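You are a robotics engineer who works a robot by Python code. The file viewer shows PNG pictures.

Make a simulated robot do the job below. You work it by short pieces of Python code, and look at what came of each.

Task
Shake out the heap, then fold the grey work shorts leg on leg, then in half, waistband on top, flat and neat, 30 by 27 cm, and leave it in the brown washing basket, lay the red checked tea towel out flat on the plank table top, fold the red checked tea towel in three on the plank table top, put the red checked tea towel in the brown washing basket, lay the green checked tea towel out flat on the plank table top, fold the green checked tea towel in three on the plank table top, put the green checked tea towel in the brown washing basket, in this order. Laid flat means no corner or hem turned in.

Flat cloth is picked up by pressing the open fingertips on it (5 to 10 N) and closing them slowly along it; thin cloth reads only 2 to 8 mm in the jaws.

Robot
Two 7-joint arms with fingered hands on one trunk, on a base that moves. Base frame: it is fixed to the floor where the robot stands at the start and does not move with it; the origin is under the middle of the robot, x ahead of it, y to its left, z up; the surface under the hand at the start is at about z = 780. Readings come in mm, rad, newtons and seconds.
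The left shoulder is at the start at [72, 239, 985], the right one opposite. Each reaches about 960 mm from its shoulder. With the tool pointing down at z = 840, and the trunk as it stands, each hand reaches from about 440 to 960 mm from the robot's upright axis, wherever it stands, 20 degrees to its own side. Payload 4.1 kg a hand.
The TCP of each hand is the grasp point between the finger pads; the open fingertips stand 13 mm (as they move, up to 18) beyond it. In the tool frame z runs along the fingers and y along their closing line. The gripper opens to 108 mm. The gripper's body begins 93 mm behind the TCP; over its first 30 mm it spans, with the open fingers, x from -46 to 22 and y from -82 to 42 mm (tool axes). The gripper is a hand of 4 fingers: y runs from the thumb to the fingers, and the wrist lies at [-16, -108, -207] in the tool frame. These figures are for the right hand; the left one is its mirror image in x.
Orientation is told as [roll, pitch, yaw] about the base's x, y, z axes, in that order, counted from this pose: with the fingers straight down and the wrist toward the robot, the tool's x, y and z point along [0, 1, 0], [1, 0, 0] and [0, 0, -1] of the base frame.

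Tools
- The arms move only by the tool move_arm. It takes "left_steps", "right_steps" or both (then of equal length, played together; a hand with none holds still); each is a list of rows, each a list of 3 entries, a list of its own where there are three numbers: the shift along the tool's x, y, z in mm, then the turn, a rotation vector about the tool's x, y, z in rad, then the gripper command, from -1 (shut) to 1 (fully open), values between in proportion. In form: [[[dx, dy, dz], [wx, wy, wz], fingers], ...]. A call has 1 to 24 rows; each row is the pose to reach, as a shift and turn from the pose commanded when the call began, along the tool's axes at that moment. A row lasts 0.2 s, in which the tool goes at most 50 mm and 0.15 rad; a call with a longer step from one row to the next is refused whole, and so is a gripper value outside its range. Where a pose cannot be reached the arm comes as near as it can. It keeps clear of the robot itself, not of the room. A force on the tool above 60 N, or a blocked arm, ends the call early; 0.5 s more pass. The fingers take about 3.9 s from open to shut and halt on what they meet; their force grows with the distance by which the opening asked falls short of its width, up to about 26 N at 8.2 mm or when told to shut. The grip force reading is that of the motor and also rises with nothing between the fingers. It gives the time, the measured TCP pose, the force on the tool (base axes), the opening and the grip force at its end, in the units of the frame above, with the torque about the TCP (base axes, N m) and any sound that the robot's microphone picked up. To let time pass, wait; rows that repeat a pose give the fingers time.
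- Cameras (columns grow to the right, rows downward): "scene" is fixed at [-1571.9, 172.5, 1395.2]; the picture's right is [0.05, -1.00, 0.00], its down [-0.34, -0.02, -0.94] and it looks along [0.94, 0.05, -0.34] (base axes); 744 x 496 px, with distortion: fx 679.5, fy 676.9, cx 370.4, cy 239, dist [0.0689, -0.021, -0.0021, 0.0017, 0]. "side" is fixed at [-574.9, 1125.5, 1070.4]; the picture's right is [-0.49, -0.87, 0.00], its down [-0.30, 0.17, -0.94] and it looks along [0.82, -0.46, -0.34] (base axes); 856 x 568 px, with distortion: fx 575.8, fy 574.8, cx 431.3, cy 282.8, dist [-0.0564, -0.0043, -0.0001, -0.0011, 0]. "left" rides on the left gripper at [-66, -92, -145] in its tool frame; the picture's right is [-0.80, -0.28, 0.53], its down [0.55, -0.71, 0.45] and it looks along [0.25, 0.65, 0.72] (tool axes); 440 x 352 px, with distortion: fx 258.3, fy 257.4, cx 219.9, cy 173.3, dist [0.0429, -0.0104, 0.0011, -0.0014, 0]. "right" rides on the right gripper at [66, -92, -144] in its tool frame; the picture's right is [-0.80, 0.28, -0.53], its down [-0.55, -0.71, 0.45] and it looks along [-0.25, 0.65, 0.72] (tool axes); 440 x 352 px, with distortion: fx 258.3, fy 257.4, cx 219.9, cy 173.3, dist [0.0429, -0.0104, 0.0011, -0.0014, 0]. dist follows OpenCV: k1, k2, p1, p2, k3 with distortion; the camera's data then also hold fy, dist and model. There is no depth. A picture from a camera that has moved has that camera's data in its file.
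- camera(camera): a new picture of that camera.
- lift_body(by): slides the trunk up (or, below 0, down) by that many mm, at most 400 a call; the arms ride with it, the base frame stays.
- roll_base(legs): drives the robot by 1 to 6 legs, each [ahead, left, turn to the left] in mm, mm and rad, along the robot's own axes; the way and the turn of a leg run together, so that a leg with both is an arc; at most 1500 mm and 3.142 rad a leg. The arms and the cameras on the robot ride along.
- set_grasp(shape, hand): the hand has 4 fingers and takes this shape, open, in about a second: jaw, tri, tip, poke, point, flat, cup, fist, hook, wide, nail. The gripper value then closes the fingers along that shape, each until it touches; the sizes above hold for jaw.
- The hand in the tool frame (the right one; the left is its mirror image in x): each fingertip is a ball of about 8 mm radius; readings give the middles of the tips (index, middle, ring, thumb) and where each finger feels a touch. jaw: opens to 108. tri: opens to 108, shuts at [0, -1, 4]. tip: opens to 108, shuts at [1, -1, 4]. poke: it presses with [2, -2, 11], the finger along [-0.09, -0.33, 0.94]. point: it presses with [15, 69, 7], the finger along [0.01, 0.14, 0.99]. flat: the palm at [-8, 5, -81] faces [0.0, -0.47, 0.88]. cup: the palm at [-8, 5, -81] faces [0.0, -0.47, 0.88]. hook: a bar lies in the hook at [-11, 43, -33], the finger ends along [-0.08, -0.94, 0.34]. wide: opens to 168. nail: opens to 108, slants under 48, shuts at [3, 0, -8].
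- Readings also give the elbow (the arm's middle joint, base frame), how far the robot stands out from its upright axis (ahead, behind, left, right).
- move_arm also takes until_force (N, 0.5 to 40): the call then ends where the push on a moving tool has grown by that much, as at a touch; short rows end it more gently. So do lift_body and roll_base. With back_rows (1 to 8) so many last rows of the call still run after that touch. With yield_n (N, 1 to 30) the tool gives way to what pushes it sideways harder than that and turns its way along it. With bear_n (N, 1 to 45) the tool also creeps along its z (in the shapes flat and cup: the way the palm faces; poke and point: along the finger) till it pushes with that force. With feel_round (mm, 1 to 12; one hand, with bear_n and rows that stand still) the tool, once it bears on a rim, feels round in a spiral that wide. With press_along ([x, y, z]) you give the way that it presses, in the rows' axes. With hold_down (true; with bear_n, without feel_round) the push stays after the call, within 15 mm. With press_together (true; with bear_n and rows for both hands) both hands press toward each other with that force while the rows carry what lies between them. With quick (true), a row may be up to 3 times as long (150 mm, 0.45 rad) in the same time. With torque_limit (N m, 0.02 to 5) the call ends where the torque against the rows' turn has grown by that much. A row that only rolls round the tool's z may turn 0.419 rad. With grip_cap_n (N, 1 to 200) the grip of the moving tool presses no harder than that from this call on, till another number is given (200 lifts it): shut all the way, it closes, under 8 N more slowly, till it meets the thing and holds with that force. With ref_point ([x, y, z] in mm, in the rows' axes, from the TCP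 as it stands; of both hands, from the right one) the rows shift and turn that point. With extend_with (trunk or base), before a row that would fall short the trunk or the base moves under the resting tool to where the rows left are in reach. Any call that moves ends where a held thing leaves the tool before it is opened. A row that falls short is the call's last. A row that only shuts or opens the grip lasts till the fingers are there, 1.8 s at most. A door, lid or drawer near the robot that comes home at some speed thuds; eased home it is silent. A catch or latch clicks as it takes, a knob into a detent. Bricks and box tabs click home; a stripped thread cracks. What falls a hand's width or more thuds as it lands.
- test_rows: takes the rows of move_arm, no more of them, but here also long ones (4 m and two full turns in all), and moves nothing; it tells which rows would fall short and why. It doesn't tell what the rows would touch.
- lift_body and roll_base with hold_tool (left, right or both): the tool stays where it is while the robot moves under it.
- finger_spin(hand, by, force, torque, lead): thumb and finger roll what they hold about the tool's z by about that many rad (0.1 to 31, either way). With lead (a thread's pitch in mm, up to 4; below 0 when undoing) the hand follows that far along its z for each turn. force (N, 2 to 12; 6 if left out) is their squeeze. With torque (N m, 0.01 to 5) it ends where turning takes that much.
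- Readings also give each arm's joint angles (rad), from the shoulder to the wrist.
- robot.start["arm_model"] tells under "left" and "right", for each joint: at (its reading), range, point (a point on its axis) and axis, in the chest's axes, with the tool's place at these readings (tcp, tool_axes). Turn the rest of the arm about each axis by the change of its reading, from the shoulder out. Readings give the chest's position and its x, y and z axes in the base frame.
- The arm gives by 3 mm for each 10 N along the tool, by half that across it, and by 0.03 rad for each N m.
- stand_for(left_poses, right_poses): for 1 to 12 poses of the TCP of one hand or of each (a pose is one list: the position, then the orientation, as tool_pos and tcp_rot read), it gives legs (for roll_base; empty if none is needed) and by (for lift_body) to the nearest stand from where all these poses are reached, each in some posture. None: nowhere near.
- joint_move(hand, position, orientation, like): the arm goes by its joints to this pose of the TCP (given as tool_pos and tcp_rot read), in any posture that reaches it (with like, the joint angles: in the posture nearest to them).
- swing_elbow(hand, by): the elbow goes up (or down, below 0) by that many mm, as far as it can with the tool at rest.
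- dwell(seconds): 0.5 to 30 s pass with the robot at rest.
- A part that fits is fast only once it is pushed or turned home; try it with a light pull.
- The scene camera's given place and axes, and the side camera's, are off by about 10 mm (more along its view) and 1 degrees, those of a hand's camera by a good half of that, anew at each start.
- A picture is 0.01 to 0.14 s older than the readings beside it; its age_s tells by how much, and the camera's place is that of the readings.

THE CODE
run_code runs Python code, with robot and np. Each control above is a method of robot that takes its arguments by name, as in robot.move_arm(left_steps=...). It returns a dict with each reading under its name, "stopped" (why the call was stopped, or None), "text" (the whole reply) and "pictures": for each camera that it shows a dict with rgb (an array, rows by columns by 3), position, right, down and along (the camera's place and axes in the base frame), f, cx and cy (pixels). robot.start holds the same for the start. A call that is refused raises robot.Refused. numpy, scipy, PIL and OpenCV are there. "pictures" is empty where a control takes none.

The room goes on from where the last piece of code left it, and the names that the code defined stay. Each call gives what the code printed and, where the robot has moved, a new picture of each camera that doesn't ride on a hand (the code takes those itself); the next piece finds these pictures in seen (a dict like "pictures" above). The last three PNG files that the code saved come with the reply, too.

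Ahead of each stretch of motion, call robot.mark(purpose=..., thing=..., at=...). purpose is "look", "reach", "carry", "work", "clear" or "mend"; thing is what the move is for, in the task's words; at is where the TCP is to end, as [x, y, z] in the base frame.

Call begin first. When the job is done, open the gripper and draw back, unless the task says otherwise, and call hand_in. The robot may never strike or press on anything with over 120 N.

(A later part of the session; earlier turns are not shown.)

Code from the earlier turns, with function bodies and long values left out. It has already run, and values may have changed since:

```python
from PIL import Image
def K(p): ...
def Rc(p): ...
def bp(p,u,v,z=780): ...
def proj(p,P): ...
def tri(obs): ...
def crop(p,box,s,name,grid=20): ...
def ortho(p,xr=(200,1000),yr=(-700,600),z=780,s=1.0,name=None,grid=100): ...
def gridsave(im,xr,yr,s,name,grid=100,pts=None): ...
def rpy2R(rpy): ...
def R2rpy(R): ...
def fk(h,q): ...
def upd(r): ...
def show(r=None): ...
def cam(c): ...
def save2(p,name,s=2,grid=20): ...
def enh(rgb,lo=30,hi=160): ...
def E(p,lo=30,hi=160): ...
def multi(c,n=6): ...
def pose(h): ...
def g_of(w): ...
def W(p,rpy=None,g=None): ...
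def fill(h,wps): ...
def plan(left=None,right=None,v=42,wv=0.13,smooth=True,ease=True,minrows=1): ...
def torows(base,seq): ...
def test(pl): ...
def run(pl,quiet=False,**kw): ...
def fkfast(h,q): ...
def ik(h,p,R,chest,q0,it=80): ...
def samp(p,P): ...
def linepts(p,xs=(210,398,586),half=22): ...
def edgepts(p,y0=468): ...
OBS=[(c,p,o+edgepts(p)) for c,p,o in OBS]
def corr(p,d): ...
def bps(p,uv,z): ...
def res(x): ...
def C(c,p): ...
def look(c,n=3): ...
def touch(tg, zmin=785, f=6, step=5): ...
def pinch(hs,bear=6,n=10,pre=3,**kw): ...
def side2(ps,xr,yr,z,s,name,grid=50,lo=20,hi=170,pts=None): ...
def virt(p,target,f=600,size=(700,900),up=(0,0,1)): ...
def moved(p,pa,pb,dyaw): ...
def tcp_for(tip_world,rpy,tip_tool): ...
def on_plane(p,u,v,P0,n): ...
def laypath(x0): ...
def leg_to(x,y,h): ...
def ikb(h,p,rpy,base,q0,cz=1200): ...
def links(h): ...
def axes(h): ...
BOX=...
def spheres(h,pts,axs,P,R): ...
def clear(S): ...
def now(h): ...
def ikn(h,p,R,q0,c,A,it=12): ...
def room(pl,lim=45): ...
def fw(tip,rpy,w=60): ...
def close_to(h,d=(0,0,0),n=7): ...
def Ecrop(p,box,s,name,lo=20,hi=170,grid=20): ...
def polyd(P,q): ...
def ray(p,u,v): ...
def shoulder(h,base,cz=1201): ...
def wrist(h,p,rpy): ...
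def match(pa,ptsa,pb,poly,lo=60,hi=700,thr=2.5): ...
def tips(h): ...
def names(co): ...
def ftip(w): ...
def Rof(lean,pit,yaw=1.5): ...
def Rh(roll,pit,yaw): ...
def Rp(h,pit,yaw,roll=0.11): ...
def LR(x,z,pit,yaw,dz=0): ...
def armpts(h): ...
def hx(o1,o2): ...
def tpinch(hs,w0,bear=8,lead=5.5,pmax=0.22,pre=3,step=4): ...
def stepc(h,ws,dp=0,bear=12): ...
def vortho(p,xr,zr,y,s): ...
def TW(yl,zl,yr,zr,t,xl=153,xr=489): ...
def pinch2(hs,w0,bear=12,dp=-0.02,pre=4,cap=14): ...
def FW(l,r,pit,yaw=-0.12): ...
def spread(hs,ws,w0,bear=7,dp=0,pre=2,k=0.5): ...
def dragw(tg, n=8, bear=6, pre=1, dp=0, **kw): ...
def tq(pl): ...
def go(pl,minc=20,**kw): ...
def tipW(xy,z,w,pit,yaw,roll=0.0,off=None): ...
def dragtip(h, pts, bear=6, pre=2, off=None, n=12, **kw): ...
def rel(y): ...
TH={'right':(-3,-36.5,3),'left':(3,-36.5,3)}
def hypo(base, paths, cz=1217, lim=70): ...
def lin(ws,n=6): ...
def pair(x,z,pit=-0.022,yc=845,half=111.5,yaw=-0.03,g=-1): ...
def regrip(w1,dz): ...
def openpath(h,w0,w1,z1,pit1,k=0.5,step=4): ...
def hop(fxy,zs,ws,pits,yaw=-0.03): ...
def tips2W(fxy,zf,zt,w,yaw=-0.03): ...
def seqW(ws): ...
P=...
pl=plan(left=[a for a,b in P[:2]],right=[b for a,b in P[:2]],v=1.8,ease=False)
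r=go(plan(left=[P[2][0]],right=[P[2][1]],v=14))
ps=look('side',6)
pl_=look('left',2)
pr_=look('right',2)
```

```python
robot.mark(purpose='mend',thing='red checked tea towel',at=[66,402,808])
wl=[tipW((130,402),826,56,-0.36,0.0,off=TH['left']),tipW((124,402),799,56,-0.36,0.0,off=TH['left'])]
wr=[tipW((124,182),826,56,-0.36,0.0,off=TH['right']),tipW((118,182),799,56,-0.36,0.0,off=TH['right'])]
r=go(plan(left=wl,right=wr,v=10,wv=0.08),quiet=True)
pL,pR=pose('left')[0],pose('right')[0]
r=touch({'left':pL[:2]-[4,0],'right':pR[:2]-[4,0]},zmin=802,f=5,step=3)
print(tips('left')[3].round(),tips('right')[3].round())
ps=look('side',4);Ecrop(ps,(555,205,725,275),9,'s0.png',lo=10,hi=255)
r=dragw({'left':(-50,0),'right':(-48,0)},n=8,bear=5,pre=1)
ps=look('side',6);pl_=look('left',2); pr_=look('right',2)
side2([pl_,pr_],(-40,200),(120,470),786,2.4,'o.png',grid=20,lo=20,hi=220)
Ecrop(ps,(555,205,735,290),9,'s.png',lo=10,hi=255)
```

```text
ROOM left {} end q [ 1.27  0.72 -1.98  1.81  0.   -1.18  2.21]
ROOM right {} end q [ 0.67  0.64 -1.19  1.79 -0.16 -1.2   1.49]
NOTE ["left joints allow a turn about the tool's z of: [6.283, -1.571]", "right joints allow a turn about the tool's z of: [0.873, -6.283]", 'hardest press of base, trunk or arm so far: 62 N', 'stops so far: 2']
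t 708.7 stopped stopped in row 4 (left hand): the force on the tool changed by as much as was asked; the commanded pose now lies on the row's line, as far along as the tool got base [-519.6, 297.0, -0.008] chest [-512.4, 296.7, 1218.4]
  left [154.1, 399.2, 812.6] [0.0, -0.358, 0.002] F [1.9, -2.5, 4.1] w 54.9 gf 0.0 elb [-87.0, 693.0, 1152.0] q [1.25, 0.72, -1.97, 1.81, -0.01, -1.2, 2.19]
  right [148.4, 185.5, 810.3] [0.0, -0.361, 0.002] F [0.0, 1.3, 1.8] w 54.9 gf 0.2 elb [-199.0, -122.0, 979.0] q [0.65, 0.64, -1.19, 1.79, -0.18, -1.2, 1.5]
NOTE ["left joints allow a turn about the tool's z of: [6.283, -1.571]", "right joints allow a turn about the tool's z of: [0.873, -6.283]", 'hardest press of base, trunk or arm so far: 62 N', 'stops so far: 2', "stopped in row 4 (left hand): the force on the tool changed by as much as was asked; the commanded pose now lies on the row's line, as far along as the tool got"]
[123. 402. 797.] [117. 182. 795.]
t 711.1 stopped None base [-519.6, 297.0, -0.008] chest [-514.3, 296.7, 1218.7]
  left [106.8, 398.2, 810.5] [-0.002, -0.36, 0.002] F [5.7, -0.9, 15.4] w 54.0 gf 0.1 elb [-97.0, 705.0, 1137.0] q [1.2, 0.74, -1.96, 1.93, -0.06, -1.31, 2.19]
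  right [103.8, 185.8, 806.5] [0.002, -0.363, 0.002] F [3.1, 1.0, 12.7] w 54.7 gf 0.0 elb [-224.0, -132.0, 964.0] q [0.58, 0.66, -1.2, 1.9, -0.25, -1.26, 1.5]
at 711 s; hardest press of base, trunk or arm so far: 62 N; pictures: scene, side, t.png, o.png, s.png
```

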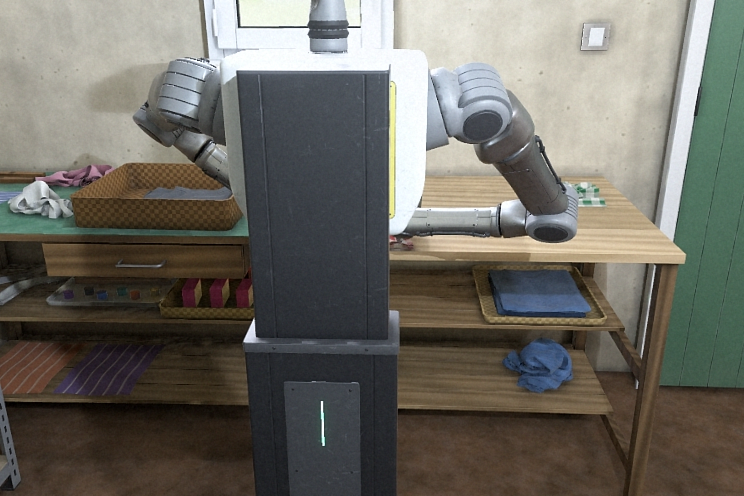

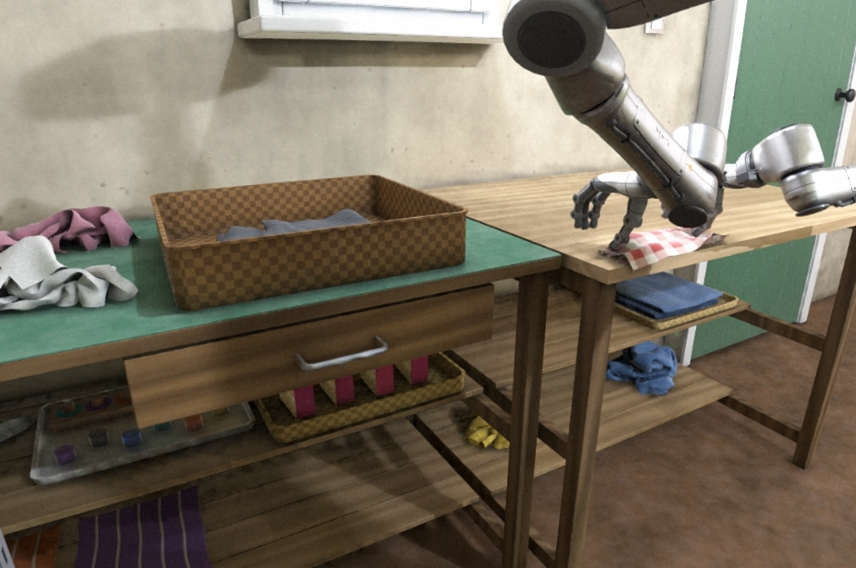

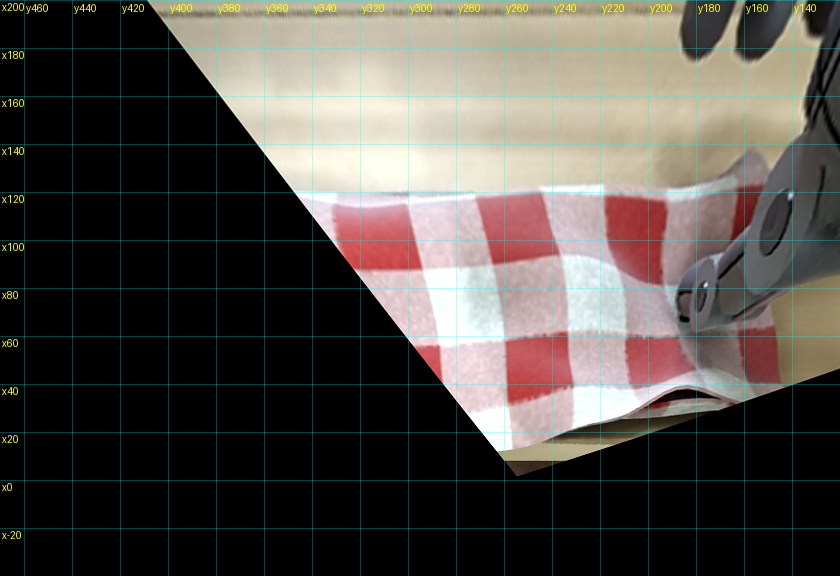

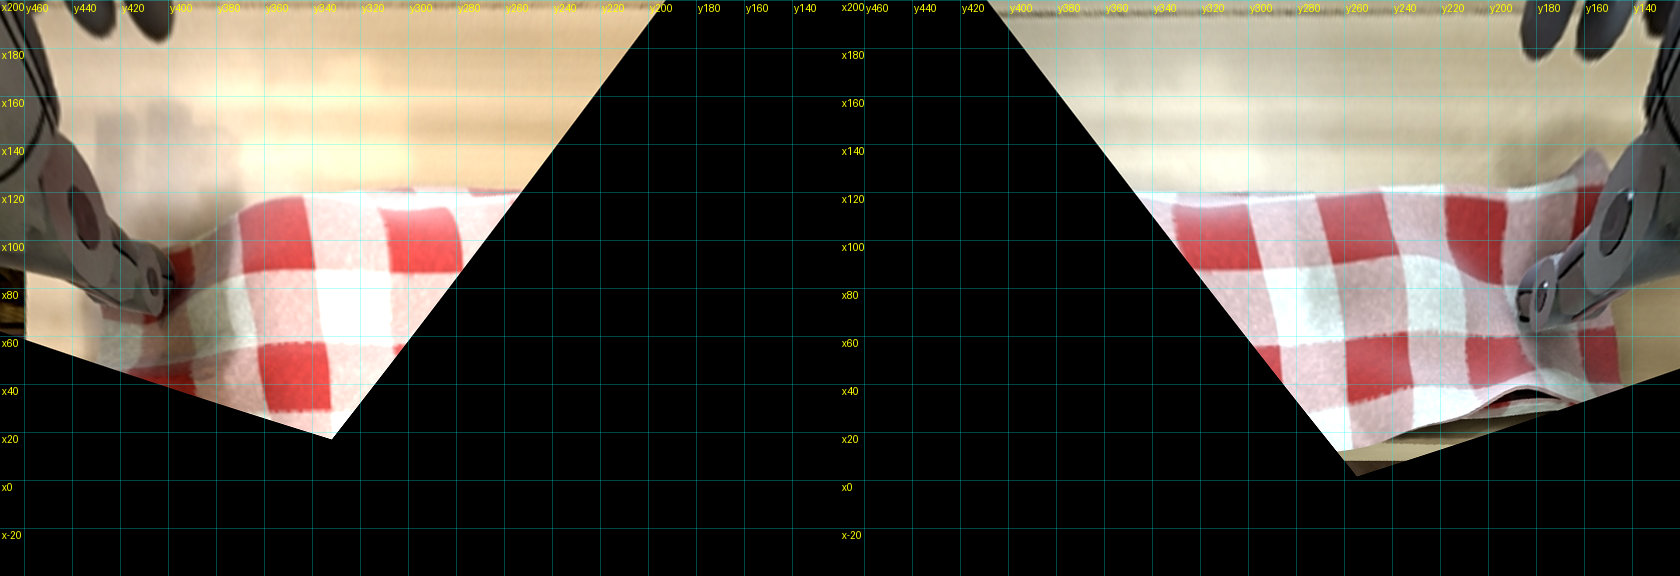

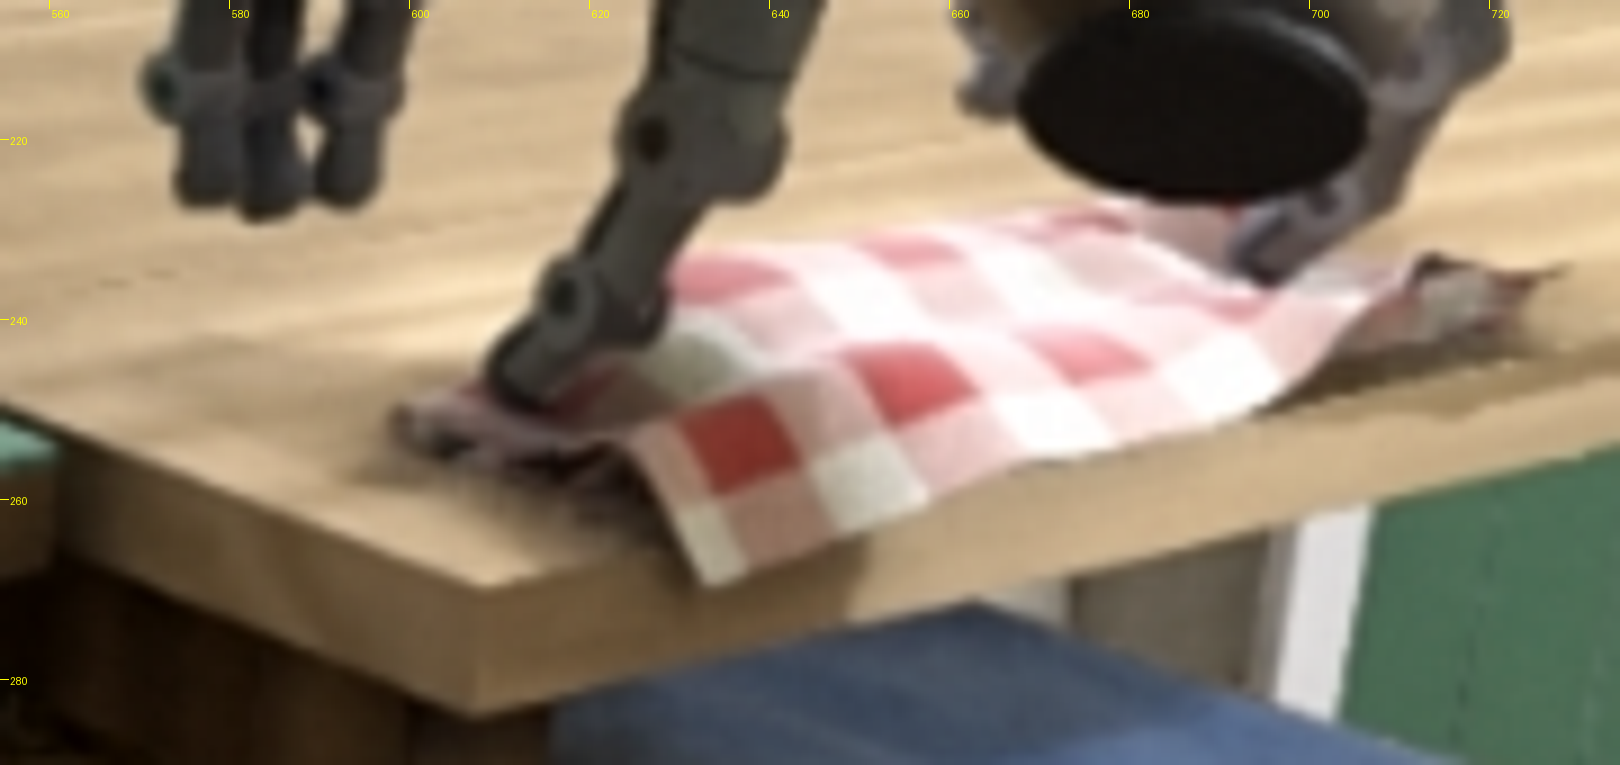

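```python
import inspect
show()
print(tips('left'),tips('right'))
pL=look('left');pR=look('right');pS=look('side');pC=look('scene')
Image.fromarray(np.hstack([np.array(Image.fromarray(E(p,10,190)['rgb'].astype(np.uint8)).resize((880,704),Image.LANCZOS)) for p in (pL,pR)])).save('a.png')
save2(pS,'b.png',1);save2(pC,'c.png',2)
```

```text
t 711.1 stopped None base [-519.6, 297.0, -0.008] chest [-514.3, 296.7, 1218.7]
  left [106.8, 398.2, 810.5] [-0.002, -0.36, 0.002] F [5.7, -0.9, 15.4] w 54.0 gf 0.1 elb [-97.0, 705.0, 1137.0] q [1.2, 0.74, -1.96, 1.93, -0.06, -1.31, 2.19]
  right [103.8, 185.8, 806.5] [0.002, -0.363, 0.002] F [3.1, 1.0, 12.7] w 54.7 gf 0.0 elb [-224.0, -132.0, 964.0] q [0.58, 0.66, -1.2, 1.9, -0.25, -1.26, 1.5]
[[140.41437016 389.36082882 819.745711  ]
 [142.2648184  407.46132972 818.70758356]
 [139.999557   425.8673992  823.49247613]
 [ 77.12089682 401.5332417  795.37054746]] [[138.36248321 193.97752507 815.15868569]
 [138.04432259 176.87588875 815.52311523]
 [137.5563412  159.07031278 817.74647721]
 [ 74.11208334 183.34502409 792.86325927]]
at 711 s; hardest press of base, trunk or arm so far: 62 N; pictures: a.png, b.png, c.png
```

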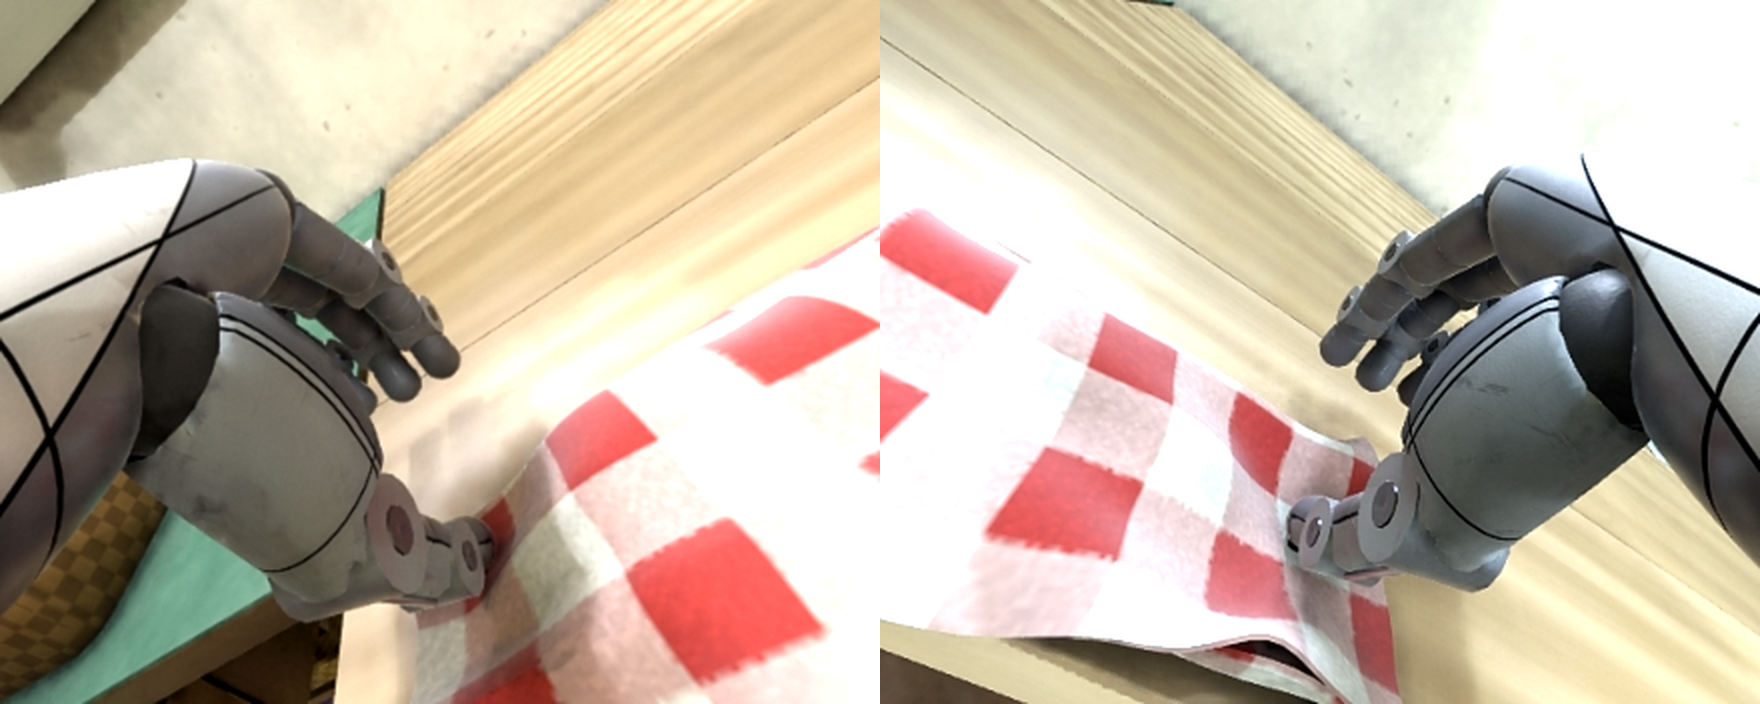

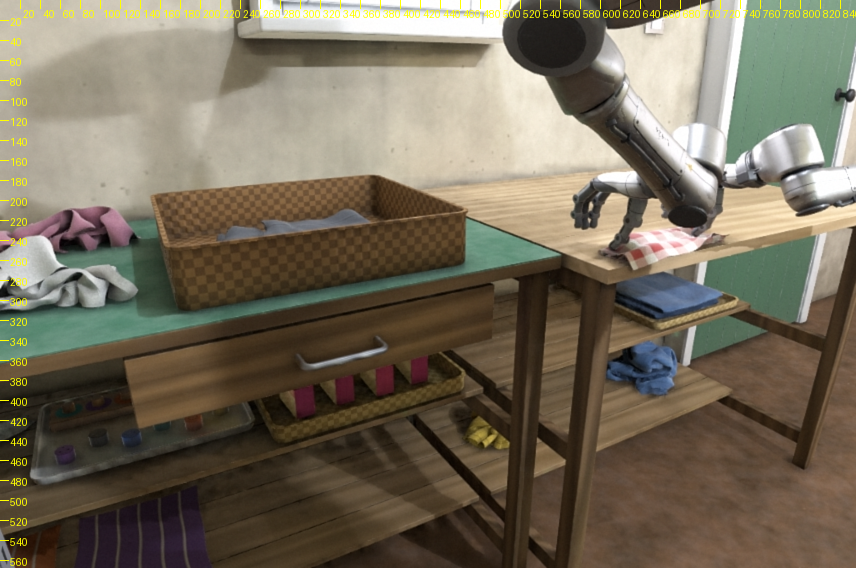

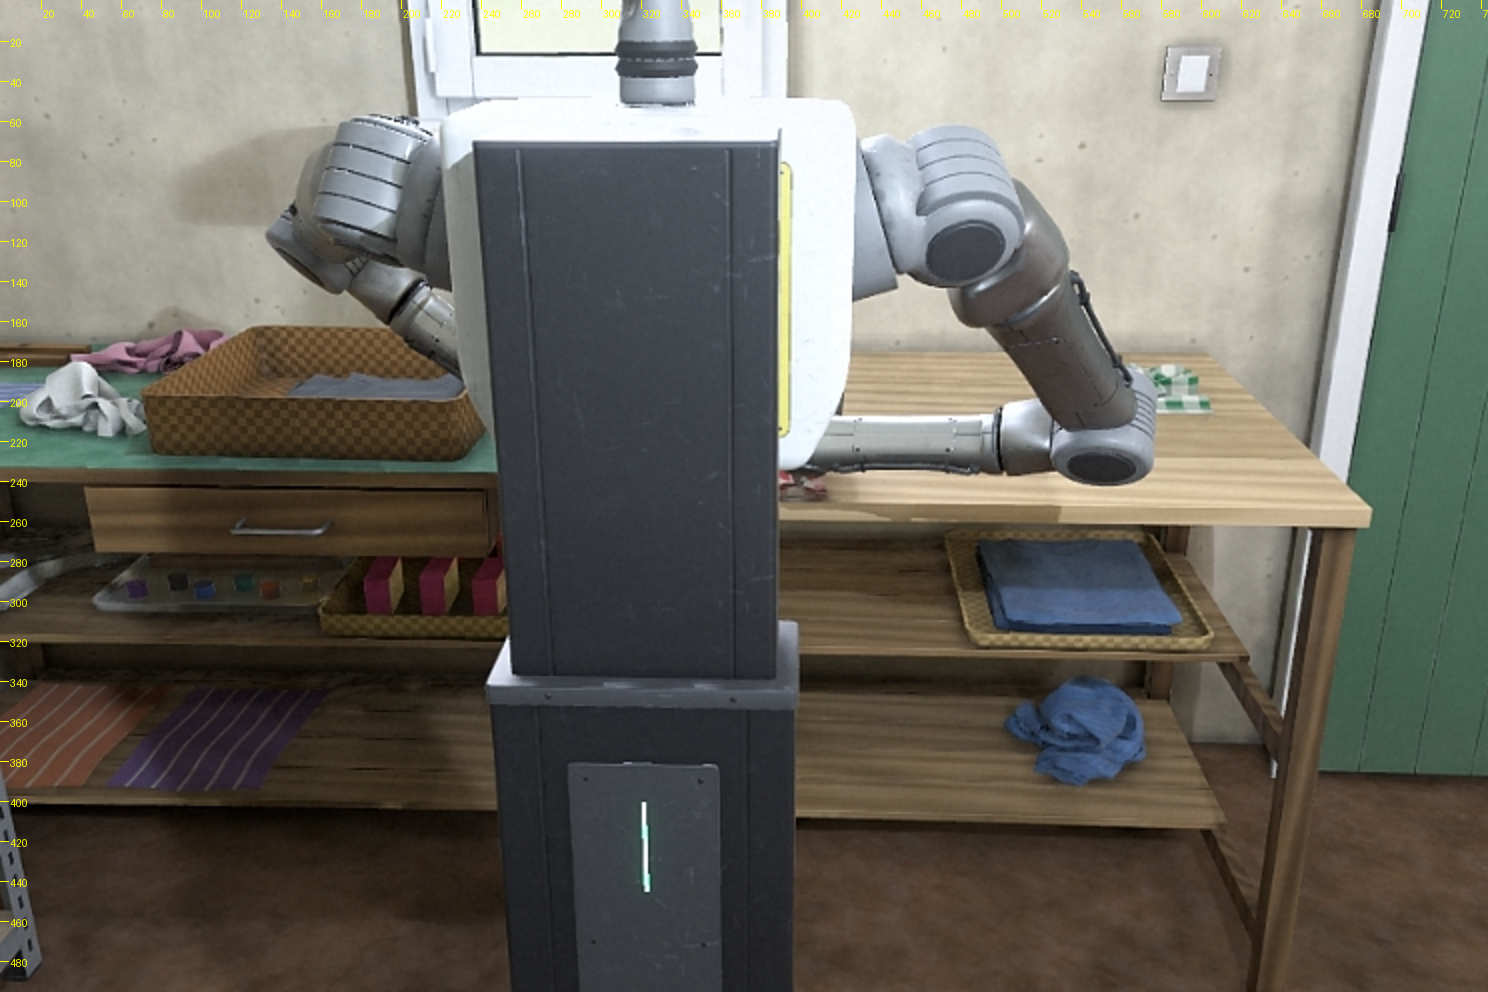

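```python
pS=look('side',6)
Ecrop(pS,(585,205,745,285),10,'a.png',10,220)
side2([pL,pR],(-40,160),(120,460),790,3,'b.png',grid=20,lo=10,hi=230)
```

```text
at 711 s; hardest press of base, trunk or arm so far: 62 N; pictures: a.png, t.png
```

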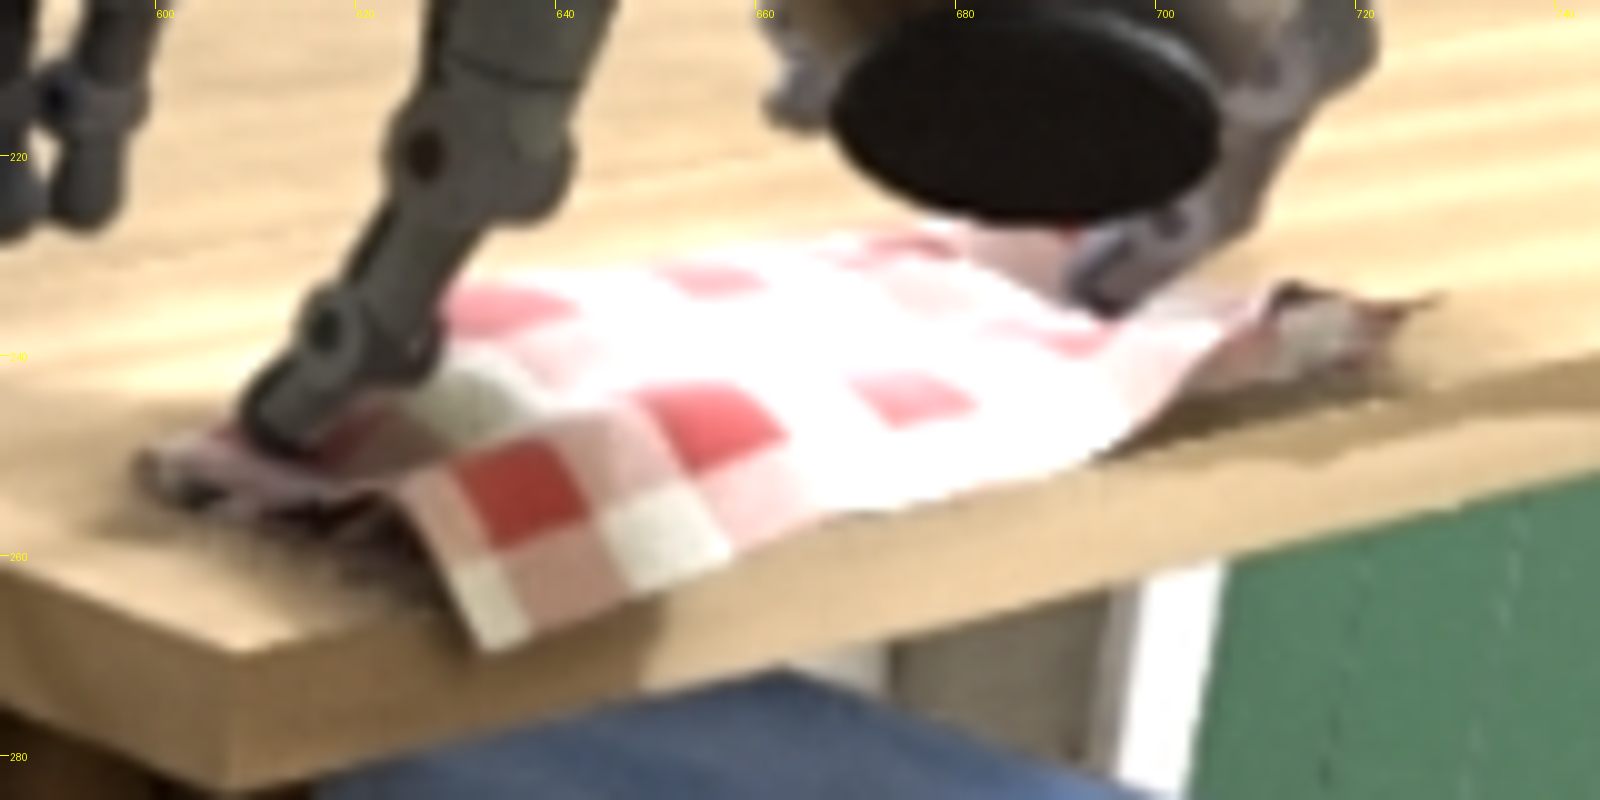

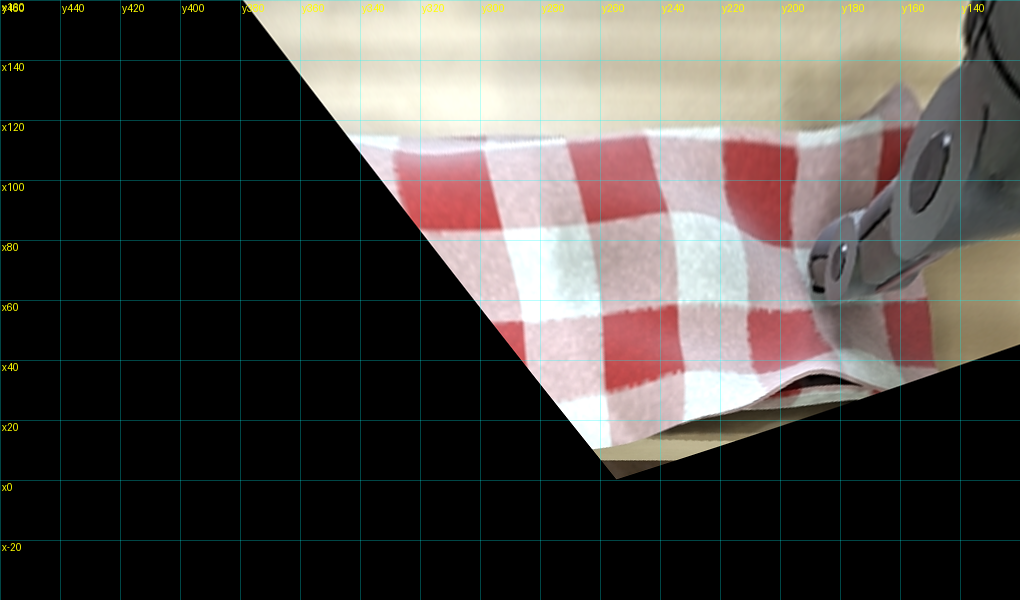

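```python
# hem left corner from the side camera, assuming y
for u,v in [(633.2,269.7),(624.3,253.5),(657.5,260.5),(694,250),(707,233),(728.8,234.5),(598.5,251)]:
    d=ray(pS,u,v);o=np.array(pS['position'])
    print((u,v),[ (o+d*(y-o[1])/d[1]).round(0).tolist() for y in ((430,420,410) if u<640 else (370,350) if u<670 else (260,240,180,150))])
print(proj(pS,[[21,465,782],[21,420,782],[21,150,782]]))
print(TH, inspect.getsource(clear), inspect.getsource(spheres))
print(OBS, BOX)
```

```text
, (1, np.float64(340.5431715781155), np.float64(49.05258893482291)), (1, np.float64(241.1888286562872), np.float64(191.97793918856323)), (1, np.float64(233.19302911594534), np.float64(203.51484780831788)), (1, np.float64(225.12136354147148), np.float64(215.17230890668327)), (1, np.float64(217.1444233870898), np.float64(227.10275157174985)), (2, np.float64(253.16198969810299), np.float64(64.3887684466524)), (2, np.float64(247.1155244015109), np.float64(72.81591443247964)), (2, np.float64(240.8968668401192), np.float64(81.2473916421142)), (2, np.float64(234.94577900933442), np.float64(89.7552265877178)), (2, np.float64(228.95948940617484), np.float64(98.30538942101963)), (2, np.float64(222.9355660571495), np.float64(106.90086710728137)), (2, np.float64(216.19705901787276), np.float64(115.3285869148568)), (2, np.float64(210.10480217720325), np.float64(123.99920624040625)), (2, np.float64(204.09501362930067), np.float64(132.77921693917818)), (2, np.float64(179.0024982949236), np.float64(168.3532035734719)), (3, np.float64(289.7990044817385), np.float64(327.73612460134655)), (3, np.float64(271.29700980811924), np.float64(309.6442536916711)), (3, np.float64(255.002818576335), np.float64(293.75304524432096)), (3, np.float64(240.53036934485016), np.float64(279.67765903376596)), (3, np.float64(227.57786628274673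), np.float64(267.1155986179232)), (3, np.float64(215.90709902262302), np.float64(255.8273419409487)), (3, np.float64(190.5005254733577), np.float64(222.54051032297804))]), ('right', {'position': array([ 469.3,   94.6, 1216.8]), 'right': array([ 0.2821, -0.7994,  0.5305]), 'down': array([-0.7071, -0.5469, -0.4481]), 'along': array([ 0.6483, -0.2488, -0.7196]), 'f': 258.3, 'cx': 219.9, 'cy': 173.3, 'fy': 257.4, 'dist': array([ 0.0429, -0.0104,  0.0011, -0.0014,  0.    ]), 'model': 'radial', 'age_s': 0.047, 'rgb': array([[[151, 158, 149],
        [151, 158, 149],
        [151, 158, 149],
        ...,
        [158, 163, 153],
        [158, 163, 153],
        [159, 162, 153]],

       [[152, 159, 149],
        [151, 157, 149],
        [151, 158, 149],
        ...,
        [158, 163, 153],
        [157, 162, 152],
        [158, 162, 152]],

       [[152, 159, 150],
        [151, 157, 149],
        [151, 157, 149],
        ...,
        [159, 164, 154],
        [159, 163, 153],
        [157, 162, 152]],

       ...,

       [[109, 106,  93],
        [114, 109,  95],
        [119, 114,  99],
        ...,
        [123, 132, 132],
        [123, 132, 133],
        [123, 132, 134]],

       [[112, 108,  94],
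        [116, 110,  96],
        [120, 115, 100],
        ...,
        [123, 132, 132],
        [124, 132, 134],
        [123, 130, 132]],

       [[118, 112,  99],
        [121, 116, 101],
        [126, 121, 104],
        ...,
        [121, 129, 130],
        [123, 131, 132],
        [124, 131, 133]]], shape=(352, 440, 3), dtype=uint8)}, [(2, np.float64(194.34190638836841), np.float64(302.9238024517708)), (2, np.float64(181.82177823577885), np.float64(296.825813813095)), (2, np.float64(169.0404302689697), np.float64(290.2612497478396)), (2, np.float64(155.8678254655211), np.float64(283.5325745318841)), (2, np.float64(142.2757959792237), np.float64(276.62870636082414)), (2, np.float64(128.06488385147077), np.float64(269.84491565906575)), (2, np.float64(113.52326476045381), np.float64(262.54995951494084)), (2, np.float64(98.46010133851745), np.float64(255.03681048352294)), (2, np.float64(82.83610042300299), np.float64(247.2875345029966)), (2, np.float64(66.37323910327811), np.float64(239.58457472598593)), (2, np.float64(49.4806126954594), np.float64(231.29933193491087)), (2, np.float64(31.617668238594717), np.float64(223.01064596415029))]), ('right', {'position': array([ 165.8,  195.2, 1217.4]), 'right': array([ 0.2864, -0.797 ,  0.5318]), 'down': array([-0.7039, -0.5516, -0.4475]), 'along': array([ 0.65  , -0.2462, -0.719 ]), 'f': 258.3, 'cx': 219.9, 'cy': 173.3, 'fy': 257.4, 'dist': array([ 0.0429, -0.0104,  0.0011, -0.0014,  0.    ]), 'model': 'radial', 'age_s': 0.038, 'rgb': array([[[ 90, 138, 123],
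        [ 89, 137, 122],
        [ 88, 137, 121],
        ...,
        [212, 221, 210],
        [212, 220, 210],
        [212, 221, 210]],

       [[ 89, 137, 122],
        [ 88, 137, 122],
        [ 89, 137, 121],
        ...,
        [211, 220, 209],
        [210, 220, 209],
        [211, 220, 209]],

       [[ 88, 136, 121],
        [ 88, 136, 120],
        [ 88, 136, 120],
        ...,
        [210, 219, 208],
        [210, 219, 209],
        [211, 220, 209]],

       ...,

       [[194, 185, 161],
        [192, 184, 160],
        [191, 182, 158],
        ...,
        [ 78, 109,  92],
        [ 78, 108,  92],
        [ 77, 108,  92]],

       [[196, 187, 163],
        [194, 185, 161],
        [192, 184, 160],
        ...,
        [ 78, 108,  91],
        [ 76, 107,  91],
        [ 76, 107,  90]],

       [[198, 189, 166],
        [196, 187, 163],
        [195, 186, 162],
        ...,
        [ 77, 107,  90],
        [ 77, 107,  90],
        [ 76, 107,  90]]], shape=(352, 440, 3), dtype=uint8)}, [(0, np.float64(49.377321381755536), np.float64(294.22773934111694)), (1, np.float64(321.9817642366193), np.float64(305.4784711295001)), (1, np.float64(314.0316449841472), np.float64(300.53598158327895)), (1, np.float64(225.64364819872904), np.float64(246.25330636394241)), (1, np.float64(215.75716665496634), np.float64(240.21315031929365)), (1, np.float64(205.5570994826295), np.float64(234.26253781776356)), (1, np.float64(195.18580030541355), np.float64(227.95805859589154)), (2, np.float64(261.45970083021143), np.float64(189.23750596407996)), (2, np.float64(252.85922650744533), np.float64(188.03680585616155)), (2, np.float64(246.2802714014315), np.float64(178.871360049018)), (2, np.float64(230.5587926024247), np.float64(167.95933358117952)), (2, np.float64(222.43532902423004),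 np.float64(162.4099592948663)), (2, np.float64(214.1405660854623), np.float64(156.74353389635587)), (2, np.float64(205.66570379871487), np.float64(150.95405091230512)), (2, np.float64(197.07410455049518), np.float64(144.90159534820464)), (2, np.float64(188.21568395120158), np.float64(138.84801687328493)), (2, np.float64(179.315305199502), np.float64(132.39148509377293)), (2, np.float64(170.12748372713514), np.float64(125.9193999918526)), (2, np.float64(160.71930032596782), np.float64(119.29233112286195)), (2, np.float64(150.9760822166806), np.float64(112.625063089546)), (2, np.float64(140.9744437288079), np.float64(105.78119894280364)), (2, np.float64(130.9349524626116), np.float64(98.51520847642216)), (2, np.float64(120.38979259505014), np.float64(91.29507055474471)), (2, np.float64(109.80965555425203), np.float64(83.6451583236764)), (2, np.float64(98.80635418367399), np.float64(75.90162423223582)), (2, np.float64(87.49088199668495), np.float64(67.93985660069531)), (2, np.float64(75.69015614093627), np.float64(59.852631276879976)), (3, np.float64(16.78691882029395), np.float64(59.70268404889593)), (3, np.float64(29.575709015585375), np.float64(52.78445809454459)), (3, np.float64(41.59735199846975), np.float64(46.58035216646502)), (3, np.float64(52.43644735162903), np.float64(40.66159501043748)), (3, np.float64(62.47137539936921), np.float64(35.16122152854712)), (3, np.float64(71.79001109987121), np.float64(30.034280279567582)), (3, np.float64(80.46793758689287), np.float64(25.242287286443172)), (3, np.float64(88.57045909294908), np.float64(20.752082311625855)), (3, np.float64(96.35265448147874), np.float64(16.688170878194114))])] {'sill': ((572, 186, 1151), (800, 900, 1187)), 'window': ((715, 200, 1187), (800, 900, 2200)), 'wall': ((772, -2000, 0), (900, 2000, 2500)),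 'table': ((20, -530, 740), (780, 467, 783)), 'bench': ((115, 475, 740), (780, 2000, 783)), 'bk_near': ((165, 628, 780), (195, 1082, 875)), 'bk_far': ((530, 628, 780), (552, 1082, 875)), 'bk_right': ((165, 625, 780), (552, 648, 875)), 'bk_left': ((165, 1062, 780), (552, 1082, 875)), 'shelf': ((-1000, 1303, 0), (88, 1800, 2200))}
at 711 s; hardest press of base, trunk or arm so far: 62 N; pictures: none, as the robot has not moved
```

```python
for u,v in [(633.2,269.7),(624.3,253.5),(657.5,260.5),(694,250),(707,233),(728.8,234.5),(598.5,251)]:
    d=ray(pS,u,v);o=np.array(pS['position'])
    print((u,v),[ (o+d*(y-o[1])/d[1]).round(0).tolist() for y in ((430,420,410) if u<640 else (370,350) if u<670 else (260,240,180,150))])
print(proj(pS,[[21,465,782],[21,420,782],[21,150,782]]))
print(TH); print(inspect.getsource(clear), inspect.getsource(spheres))
```

```text
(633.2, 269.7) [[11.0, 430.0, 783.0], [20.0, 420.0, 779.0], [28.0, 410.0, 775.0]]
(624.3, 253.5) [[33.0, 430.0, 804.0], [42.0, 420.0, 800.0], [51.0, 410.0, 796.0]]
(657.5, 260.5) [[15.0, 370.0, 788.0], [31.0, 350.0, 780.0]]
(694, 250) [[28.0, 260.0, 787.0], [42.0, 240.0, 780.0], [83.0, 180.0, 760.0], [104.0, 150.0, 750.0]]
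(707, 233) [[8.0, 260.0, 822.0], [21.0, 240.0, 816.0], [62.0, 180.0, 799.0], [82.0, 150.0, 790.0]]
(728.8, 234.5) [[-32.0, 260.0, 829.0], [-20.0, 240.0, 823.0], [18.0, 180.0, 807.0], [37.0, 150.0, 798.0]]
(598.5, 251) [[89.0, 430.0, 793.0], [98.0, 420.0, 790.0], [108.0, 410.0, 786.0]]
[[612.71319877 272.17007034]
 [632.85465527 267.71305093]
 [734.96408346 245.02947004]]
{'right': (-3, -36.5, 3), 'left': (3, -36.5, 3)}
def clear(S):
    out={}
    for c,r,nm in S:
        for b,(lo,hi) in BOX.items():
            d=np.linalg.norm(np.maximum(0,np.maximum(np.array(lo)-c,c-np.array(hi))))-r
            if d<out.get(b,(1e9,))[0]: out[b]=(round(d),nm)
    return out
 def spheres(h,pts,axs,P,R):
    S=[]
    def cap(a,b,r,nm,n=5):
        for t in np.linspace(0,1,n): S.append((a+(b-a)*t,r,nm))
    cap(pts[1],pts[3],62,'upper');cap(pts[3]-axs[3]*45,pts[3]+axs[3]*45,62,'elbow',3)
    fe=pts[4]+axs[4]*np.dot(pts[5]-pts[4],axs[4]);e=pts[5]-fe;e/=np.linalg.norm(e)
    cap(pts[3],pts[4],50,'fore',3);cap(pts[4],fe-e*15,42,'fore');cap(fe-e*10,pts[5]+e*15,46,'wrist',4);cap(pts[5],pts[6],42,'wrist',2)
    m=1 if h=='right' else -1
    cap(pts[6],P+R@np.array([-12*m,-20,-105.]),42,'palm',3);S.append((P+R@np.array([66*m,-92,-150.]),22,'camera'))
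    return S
at 711 s; hardest press of base, trunk or arm so far: 62 N; pictures: none, as the robot has not moved
```

```python
robot.mark(purpose='mend',thing='red checked tea towel',at=[83,398,810])
r=dragw({'left':(-24,0),'right':(-12,0)},n=5,bear=7,pre=0)
pL=look('left');pR=look('right');pS=look('side',6)
Ecrop(pS,(585,205,745,285),10,'a.png',10,240)
Image.fromarray(np.hstack([np.array(Image.fromarray(E(p,10,230)['rgb'].astype(np.uint8)).resize((880,704),Image.LANCZOS)) for p in (pL,pR)])).save('b.png')
```

```text
t 712.6 stopped None base [-519.6, 297.0, -0.006] chest [-514.1, 296.9, 1218.5]
  left [81.6, 398.2, 810.3] [-0.002, -0.358, 0.002] F [5.3, -1.3, 12.5] w 59.4 gf 0.0 elb [-102.0, 710.0, 1130.0] q [1.17, 0.75, -1.96, 2.0, -0.09, -1.38, 2.19]
  right [91.1, 185.8, 808.9] [0.002, -0.358, 0.002] F [3.2, 2.1, 10.1] w 62.5 gf 0.1 elb [-230.0, -135.0, 961.0] q [0.56, 0.66, -1.2, 1.94, -0.26, -1.29, 1.49]
at 713 s; hardest press of base, trunk or arm so far: 62 N; pictures: scene, side, a.png, b.png
```

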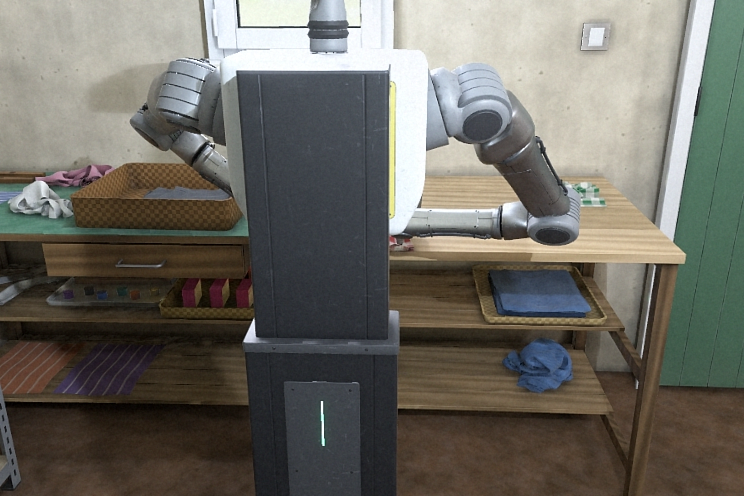

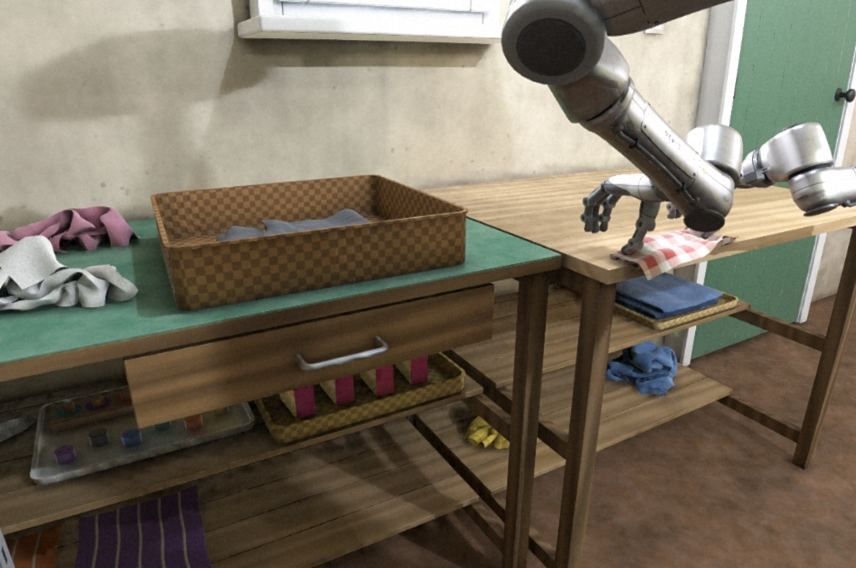

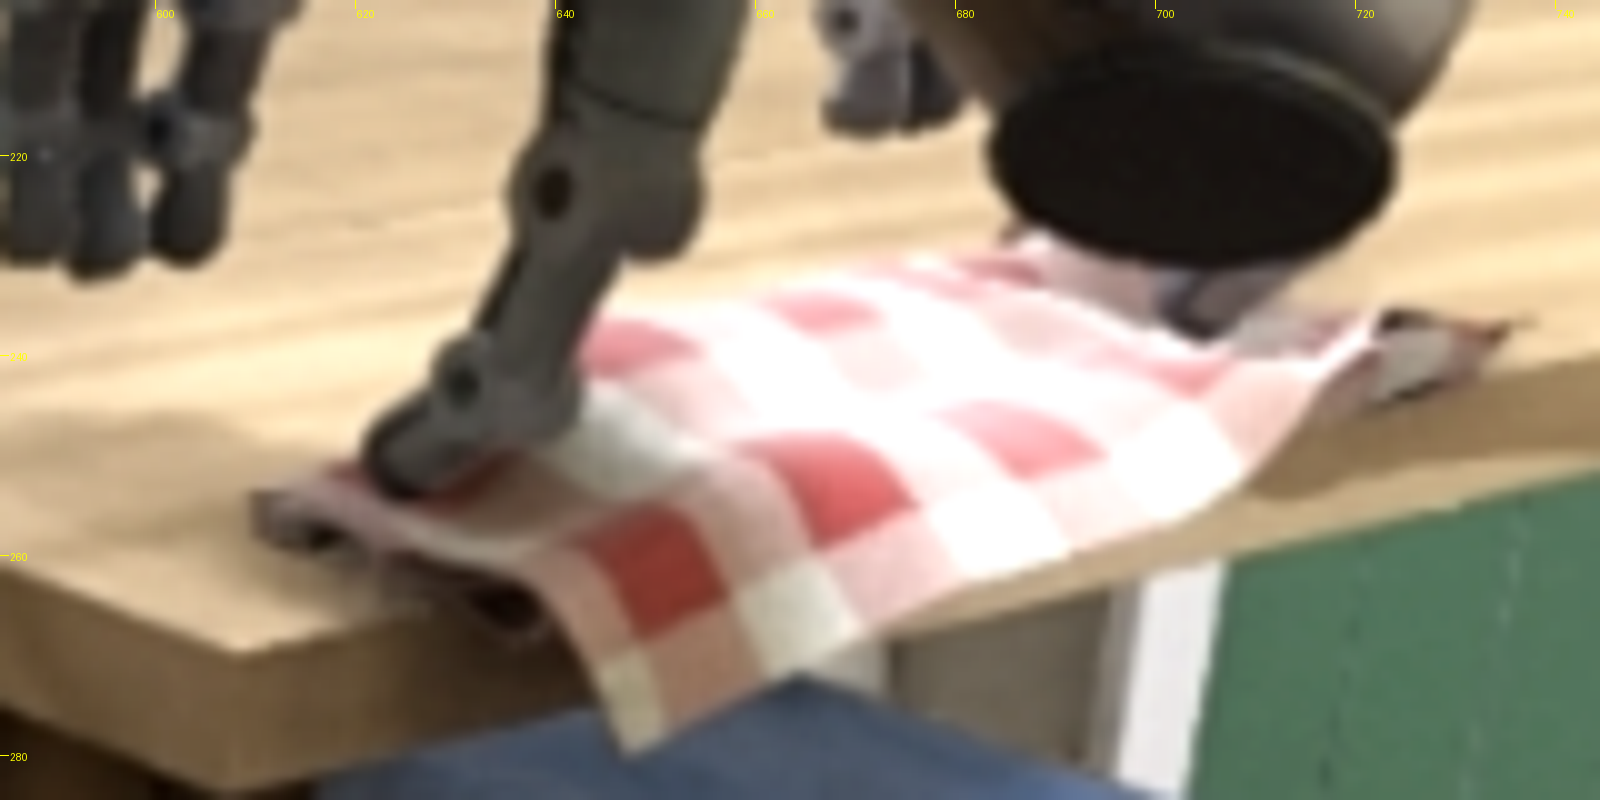

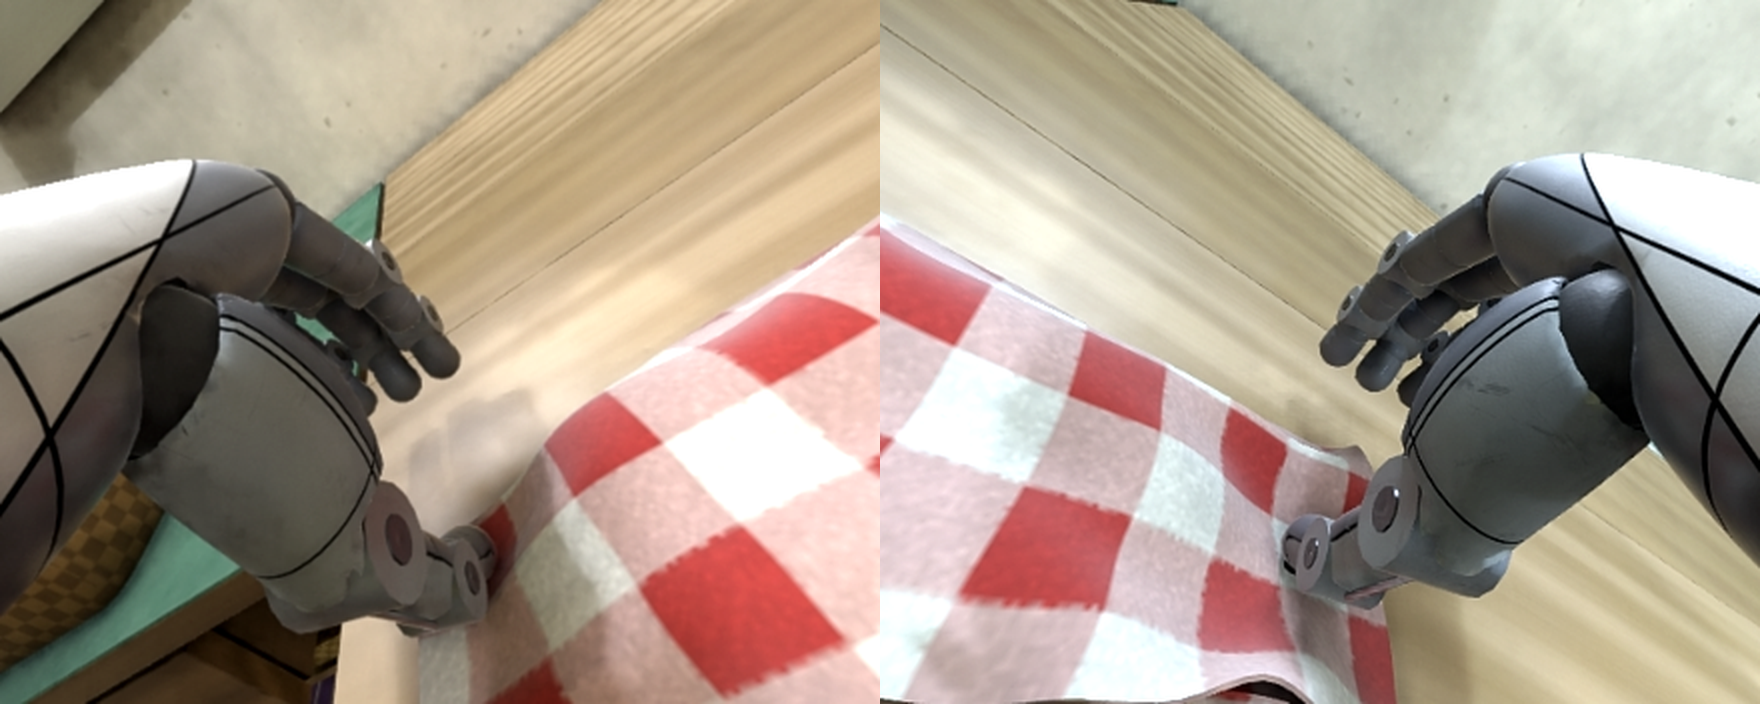

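```python
def aty(p,u,v,y):
    d=ray(p,u,v);o=np.array(p['position']);return (o+d*(y-o[1])/d[1]).round(0)
for u,v,y in [(647.5,280,428),(643.5,271,428),(638,262,428),(637,268,425),(651.5,277.5,413),(661,272,388),(671,267,363),(681,262.5,338),(691.5,260,313),(702,257,288),(708.5,252,263)]:
    print((u,v),aty(pS,u,v,y),aty(pS,u,v,y-8))
print(tips('left')[3],tips('right')[3], proj(pS,[tips('left')[3],tips('right')[3]]))
def thW(h,xyz,w,pit,yaw=0.0,g=None):
    m=1 if h=='left' else -1
    R_=Rh(0,pit,yaw);o=np.array([m*(-1+8*w/108),-(w/2+8.3),3.0])
    return W(np.array(xyz,float)-R_@o,R_,g_of(w) if g is None else g)
wl=[thW('left',[48,401,825],50,-0.45),thW('left',[-10,401,825],44,-0.7),thW('left',[-42,401,790],40,-0.95),thW('left',[-36,401,756],40,-1.0)]
pl=plan(left=wl,v=30,wv=0.11)
print(tq(pl),room(pl),len(pl['left']))
```

```text
(647.5, 280) [-17. 428. 774.] [-10. 420. 771.]
(643.5, 271) [ -7. 428. 786.] [ -1. 420. 783.]
(638, 262) [  6. 428. 797.] [ 12. 420. 794.]
(637, 268) [  9. 425. 786.] [ 15. 417. 783.]
(651.5, 277.5) [-12. 413. 774.] [ -5. 405. 771.]
(661, 272) [ -9. 388. 778.] [ -3. 380. 775.]
(671, 267) [ -7. 363. 782.] [ -1. 355. 779.]
(681, 262.5) [ -6. 338. 786.] [ -1. 330. 783.]
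(691.5, 260) [ -7. 313. 786.] [ -2. 305. 783.]
(702, 257) [ -9. 288. 788.] [ -3. 280. 785.]
(708.5, 252) [ -3. 263. 791.] [  3. 255. 789.]
[ 49.15321263 401.33210633 796.55496821] [ 55.99855284 181.23679702 792.01789155] [[628.64244254 252.84409886]
 [708.70248993 237.43188917]]
ROOM left {} end q [ 0.87  0.52 -2.2   1.75 -0.79 -2.    2.35]
(True, 'TEST 8 rows: every row is in reach') 89 8
at 713 s; hardest press of base, trunk or arm so far: 62 N; pictures: scene, side
```

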